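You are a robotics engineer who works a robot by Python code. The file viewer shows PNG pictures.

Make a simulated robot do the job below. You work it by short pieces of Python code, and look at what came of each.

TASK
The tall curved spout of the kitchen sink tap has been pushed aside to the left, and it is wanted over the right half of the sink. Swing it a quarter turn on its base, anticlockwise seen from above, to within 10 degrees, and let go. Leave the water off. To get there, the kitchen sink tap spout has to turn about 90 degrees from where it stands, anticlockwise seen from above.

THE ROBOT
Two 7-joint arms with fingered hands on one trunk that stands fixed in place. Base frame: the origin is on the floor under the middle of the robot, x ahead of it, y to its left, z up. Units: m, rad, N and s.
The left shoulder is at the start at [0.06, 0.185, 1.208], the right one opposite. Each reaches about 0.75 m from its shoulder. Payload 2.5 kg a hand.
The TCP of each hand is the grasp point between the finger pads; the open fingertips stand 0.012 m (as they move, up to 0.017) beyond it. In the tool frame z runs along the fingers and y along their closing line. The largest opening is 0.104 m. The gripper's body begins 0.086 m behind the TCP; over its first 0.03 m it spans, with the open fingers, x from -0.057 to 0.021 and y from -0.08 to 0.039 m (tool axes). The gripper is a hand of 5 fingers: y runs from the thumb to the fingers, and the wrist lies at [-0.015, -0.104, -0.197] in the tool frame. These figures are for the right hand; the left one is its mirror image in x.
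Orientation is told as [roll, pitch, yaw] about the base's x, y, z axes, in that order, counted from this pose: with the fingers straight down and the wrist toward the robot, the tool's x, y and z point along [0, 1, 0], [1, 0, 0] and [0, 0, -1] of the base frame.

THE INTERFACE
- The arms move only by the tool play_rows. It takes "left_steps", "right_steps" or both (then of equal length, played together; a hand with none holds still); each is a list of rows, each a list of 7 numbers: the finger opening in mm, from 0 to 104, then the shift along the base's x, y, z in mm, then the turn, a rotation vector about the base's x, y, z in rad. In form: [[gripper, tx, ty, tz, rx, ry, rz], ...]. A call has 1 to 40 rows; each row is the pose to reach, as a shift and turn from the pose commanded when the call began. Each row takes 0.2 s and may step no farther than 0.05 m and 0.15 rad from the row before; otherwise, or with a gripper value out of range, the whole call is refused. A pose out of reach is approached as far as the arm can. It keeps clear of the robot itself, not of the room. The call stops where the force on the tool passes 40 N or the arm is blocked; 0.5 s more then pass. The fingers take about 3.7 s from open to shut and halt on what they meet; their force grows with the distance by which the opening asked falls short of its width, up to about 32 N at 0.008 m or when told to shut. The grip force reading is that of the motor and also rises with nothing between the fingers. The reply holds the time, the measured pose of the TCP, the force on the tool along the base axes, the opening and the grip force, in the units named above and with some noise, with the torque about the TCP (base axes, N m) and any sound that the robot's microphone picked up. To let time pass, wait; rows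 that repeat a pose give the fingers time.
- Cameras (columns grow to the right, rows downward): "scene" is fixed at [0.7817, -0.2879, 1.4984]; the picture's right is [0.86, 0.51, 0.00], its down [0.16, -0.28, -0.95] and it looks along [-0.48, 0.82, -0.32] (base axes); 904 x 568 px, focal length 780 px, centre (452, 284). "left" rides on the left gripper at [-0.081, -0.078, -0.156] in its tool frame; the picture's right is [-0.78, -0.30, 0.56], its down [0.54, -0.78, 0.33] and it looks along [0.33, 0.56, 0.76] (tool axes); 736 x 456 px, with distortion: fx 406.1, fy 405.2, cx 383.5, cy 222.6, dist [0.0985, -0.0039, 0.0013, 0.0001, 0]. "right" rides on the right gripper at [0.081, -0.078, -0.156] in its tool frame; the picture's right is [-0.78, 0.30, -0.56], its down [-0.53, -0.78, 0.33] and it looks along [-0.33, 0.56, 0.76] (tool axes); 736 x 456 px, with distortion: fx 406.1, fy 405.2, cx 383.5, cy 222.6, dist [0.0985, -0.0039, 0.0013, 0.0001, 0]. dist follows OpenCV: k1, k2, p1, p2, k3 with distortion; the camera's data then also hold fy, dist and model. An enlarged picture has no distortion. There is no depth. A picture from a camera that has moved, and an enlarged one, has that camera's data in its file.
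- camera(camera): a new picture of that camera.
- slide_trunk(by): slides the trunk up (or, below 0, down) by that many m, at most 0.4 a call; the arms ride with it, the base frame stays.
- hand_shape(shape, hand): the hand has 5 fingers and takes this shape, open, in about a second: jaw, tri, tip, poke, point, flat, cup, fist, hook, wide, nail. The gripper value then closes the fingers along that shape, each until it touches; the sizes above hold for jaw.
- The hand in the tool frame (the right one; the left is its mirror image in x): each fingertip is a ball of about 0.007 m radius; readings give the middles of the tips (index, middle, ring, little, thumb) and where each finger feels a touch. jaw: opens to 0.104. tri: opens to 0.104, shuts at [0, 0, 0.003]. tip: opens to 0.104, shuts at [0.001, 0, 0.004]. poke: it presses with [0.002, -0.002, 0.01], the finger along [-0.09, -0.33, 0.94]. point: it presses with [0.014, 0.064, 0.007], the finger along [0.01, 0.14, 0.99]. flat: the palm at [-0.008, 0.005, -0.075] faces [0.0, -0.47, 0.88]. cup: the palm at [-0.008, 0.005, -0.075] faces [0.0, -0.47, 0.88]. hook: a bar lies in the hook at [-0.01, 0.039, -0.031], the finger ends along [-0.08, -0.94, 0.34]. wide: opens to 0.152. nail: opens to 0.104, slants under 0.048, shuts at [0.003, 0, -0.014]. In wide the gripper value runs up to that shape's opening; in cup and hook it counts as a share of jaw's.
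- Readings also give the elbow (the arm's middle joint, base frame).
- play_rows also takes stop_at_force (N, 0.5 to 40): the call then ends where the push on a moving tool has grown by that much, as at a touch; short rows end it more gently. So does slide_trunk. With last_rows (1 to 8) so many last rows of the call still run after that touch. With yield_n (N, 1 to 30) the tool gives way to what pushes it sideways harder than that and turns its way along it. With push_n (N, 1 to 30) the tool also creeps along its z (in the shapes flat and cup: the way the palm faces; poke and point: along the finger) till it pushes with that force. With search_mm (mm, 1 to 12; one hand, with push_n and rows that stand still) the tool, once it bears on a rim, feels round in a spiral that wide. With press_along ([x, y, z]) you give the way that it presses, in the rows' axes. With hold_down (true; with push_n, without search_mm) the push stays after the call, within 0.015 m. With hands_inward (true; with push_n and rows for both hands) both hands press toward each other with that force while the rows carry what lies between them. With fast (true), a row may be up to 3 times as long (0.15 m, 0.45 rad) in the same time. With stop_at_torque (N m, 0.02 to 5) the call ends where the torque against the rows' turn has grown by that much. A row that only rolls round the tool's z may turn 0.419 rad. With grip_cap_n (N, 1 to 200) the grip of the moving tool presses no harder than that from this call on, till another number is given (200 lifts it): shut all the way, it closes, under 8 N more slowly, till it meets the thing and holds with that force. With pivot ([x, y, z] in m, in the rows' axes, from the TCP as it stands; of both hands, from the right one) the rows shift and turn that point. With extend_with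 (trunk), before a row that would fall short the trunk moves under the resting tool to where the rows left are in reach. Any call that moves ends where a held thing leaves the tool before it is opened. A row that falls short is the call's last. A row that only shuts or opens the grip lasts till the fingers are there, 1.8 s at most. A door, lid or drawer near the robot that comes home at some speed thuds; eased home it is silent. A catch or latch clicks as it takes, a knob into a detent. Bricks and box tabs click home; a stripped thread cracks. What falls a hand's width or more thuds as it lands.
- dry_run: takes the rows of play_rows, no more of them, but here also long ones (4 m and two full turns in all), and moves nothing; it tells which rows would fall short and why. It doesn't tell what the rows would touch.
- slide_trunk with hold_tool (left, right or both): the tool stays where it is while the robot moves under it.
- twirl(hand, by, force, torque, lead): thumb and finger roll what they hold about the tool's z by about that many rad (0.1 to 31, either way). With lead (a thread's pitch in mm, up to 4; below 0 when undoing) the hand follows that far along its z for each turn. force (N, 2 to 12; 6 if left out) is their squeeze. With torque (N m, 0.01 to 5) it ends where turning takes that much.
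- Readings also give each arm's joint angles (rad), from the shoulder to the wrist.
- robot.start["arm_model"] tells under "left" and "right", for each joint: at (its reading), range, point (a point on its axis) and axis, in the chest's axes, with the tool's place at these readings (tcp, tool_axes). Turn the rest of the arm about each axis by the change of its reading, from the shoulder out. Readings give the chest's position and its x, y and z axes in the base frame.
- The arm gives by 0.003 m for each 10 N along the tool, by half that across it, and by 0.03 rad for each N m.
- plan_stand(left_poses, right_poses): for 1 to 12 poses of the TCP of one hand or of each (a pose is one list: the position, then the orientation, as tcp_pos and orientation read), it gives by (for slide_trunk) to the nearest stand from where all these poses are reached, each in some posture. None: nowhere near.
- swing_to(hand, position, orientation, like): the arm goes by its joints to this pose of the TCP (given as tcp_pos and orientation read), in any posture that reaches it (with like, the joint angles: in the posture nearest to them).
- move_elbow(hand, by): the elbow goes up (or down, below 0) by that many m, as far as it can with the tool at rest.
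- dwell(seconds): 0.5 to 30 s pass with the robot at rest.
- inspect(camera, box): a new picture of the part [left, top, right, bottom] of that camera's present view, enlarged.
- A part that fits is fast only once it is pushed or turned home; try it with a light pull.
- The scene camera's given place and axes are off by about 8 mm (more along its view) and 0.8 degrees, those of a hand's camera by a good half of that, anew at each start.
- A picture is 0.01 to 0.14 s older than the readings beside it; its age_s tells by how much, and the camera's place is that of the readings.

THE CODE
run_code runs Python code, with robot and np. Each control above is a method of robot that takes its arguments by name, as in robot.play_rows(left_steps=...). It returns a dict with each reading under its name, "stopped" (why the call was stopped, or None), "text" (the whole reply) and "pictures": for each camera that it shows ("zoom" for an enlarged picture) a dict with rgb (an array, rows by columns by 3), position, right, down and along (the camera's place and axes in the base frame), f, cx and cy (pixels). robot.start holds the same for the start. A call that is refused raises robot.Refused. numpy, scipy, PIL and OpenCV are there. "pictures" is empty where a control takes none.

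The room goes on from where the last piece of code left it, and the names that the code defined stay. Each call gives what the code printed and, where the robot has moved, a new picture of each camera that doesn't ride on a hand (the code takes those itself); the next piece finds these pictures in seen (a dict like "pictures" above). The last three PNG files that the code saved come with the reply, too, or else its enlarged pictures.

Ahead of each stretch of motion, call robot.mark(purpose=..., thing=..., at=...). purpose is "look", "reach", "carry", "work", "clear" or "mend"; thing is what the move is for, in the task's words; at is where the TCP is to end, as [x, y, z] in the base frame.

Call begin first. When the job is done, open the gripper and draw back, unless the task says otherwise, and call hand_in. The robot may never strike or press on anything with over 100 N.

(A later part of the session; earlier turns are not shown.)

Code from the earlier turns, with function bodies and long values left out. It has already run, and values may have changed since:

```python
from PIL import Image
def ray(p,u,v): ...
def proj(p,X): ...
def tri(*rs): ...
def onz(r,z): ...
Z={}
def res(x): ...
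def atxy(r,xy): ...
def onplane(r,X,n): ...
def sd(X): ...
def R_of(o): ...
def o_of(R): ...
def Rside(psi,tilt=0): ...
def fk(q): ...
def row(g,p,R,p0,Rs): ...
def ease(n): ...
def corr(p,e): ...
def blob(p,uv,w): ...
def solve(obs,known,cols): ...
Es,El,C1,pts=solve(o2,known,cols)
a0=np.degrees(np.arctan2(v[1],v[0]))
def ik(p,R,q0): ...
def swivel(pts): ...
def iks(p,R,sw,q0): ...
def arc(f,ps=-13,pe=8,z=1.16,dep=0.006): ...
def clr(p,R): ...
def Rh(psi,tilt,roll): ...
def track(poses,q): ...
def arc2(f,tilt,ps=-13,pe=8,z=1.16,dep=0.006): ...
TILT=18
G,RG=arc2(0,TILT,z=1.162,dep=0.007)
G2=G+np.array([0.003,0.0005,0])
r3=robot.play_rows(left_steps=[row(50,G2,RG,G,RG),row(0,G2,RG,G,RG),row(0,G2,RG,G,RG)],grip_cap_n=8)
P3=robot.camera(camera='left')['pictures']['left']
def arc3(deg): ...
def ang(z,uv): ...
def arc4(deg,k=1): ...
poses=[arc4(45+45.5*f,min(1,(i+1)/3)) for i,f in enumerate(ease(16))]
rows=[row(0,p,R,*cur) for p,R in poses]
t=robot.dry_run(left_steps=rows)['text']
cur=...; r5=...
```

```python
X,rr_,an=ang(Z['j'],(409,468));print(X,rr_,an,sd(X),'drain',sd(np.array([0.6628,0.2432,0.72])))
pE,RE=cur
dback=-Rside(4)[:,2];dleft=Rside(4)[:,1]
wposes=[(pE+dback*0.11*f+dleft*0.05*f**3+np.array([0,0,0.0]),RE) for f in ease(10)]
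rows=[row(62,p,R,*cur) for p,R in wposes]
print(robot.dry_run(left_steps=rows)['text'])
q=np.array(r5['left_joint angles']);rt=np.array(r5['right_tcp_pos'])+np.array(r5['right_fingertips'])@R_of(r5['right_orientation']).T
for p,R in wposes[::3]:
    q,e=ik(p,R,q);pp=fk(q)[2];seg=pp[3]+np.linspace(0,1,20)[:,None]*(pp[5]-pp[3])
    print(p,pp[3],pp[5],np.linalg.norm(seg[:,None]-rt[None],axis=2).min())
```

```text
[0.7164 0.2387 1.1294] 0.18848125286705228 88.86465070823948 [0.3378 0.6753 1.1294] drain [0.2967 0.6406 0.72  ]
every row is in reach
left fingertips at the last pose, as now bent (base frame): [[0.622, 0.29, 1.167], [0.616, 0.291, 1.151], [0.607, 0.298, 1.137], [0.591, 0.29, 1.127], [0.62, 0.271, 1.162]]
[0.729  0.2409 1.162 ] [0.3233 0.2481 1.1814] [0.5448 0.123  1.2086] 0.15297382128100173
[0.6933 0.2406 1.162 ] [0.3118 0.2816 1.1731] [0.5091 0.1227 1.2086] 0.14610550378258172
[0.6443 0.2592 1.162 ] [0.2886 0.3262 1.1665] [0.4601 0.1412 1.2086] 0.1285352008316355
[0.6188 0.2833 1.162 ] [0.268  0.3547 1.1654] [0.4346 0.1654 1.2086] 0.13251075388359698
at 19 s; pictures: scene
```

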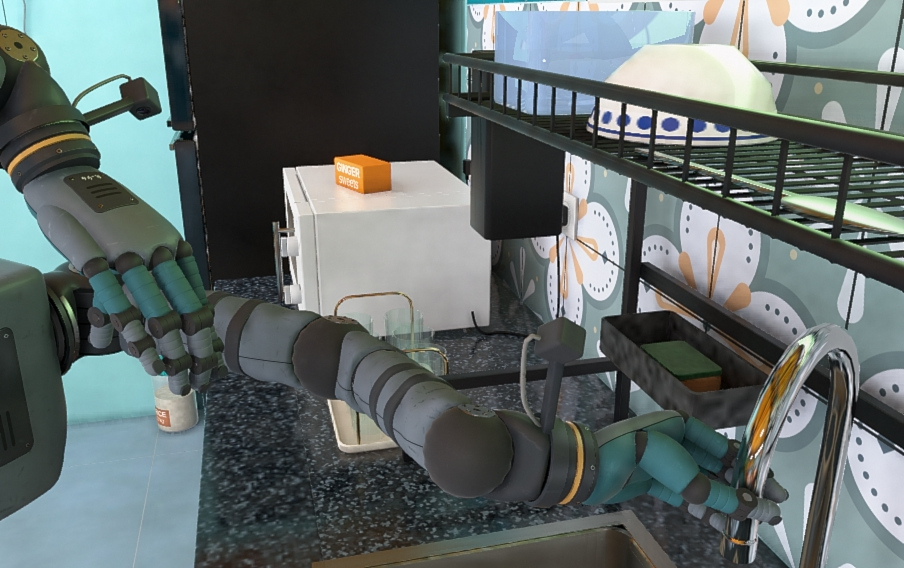

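```python
wposes=[(pE+dback*0.14*f+dleft*0.06*f**3,RE) for f in ease(12)]
rows=[row(56,pE,RE,*cur)]+[row(56+44*(i+1)/12,p,R,*cur) for i,(p,R) in enumerate(wposes)]
t=robot.dry_run(left_steps=rows)['text'];print(t)
if t.startswith('every'):
    robot.mark(purpose='clear',thing='kitchen sink tap spout',at=wposes[-1][0].tolist())
    r6=robot.play_rows(left_steps=rows);print(r6['text']);cur=wposes[-1]
    P6=robot.camera(camera='left')['pictures']['left'];Image.fromarray(P6['rgb']).save('l6.png')
    P6r=robot.camera(camera='right')['pictures']['right'];Image.fromarray(P6r['rgb']).save('r6.png')
    Z['k']=robot.inspect(camera='scene',box=[620,380,904,568])['pictures']['zoom'];Image.fromarray(Z['k']['rgb']).save('zk.png')
```

```text
every row is in reach
left fingertips at the last pose, as now bent (base frame): [[0.592, 0.298, 1.167], [0.585, 0.299, 1.151], [0.576, 0.306, 1.137], [0.561, 0.298, 1.127], [0.589, 0.279, 1.162]]
t: 23.2
left_tcp_pos: [0.5866, 0.2895, 1.1644]
left_orientation: [-1.254, 0.002, 1.636]
left_wrist_force: [0.4, 0.0, 1.0]
left_moment: [0.01, 0.0, 0.0]
left_width: 0.0984
left_grasp_force: 0.1
left_shape: jaw
left_fingertips: [[-0.0055, 0.0562, 0.0034], [0.0107, 0.0576, 0.0046], [0.0292, 0.0576, 0.0009], [0.0429, 0.0553, -0.0186], [0.0006, -0.0566, 0.0017]]
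left_joint angles: [1.241, 0.826, -1.138, 1.902, 0.049, -1.796, 2.751]
left_elbow: [0.2493, 0.3715, 1.1514]
right_tcp_pos: [0.3193, 0.0507, 1.2617]
right_orientation: [-0.003, 0.002, 0.0]
right_wrist_force: [0.5, 1.2, -0.1]
right_moment: [-0.03, -0.01, 0.01]
right_width: 0.1037
right_grasp_force: 0.1
right_shape: jaw
right_fingertips: [[0.0062, 0.0576, 0.0029], [-0.0111, 0.0584, 0.0042], [-0.0277, 0.0587, -0.0005], [-0.0429, 0.0564, -0.0199], [0.0005, -0.0597, 0.0021]]
right_joint angles: [2.325, 0.162, -1.274, 1.754, -1.403, 1.859, -1.51]
right_elbow: [0.2522, -0.2094, 1.4005]
left joints allow a turn about the tool's z of: [2.443, -0.873]
trunk travel left (down, up): [-0.763, 0.087]
chest position: [0.0044, 0.0015, 1.2089]
chest axes: [[1.0, 0.0, -0.0036], [0.0, 1.0, -0.0013], [0.0036, 0.0013, 1.0]]
at 23 s; pictures: scene, l6.png, r6.png, zk.png
```

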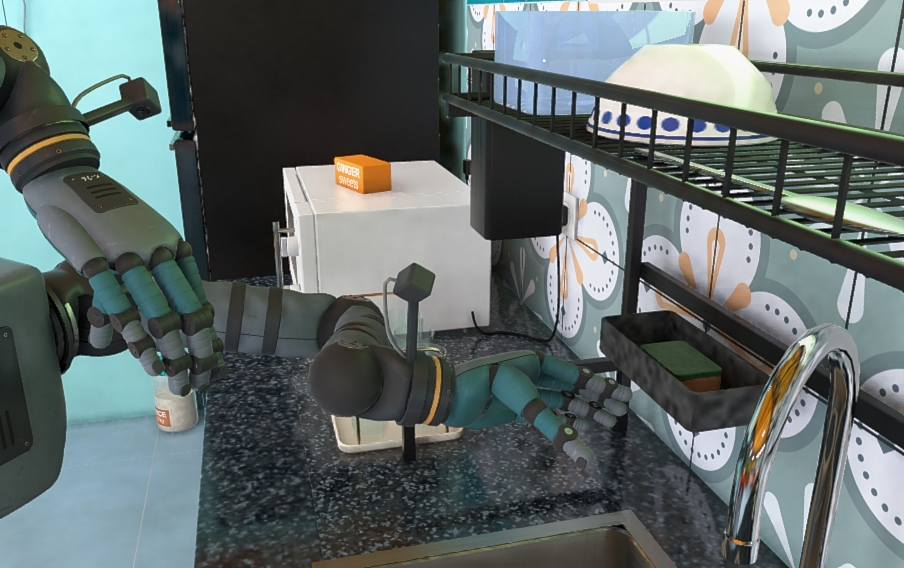

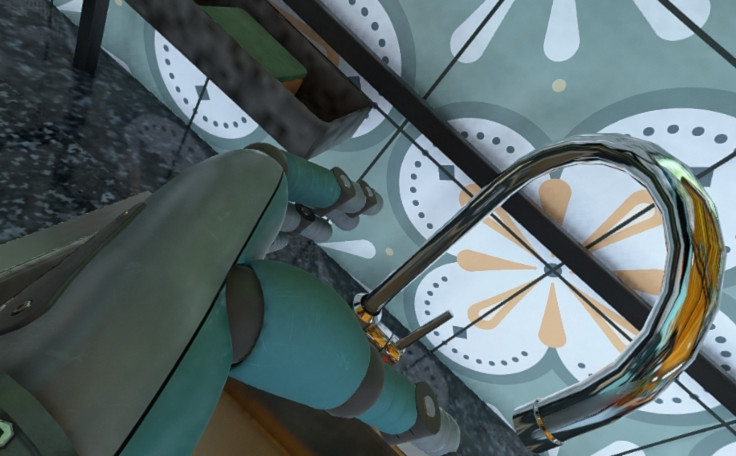

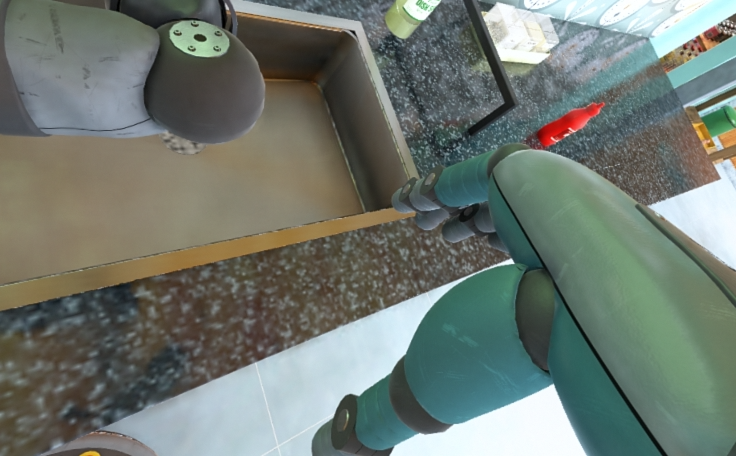

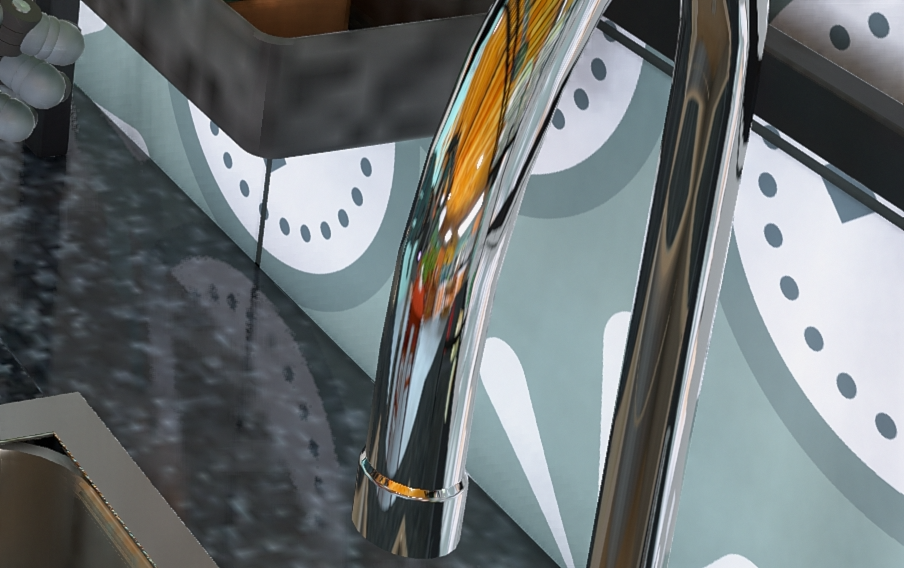

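```python
print(ang(Z['k'],(414,471)))
X,e=tri(ray(corr(Z['k'],Es),414,471),ray(corr(P6,El),549,422));v=X[:2]-C1
print(X,e,np.linalg.norm(v),np.degrees(np.arctan2(v[1],v[0]))%360-a0,sd(X))
```

```text
(array([0.7177, 0.2381, 1.1294]), np.float64(0.1887494490131612), np.float64(89.29417552124147))
[0.7176 0.2386 1.129 ] [np.float64(8.77075612663118e-05), np.float64(8.770756126610615e-05)] 0.18830841024403167 89.23051176111329 [0.3387 0.6761 1.129 ]
at 23 s; pictures: none, as the robot has not moved
```

Request:
hand_in()

```text
Handed in.
```

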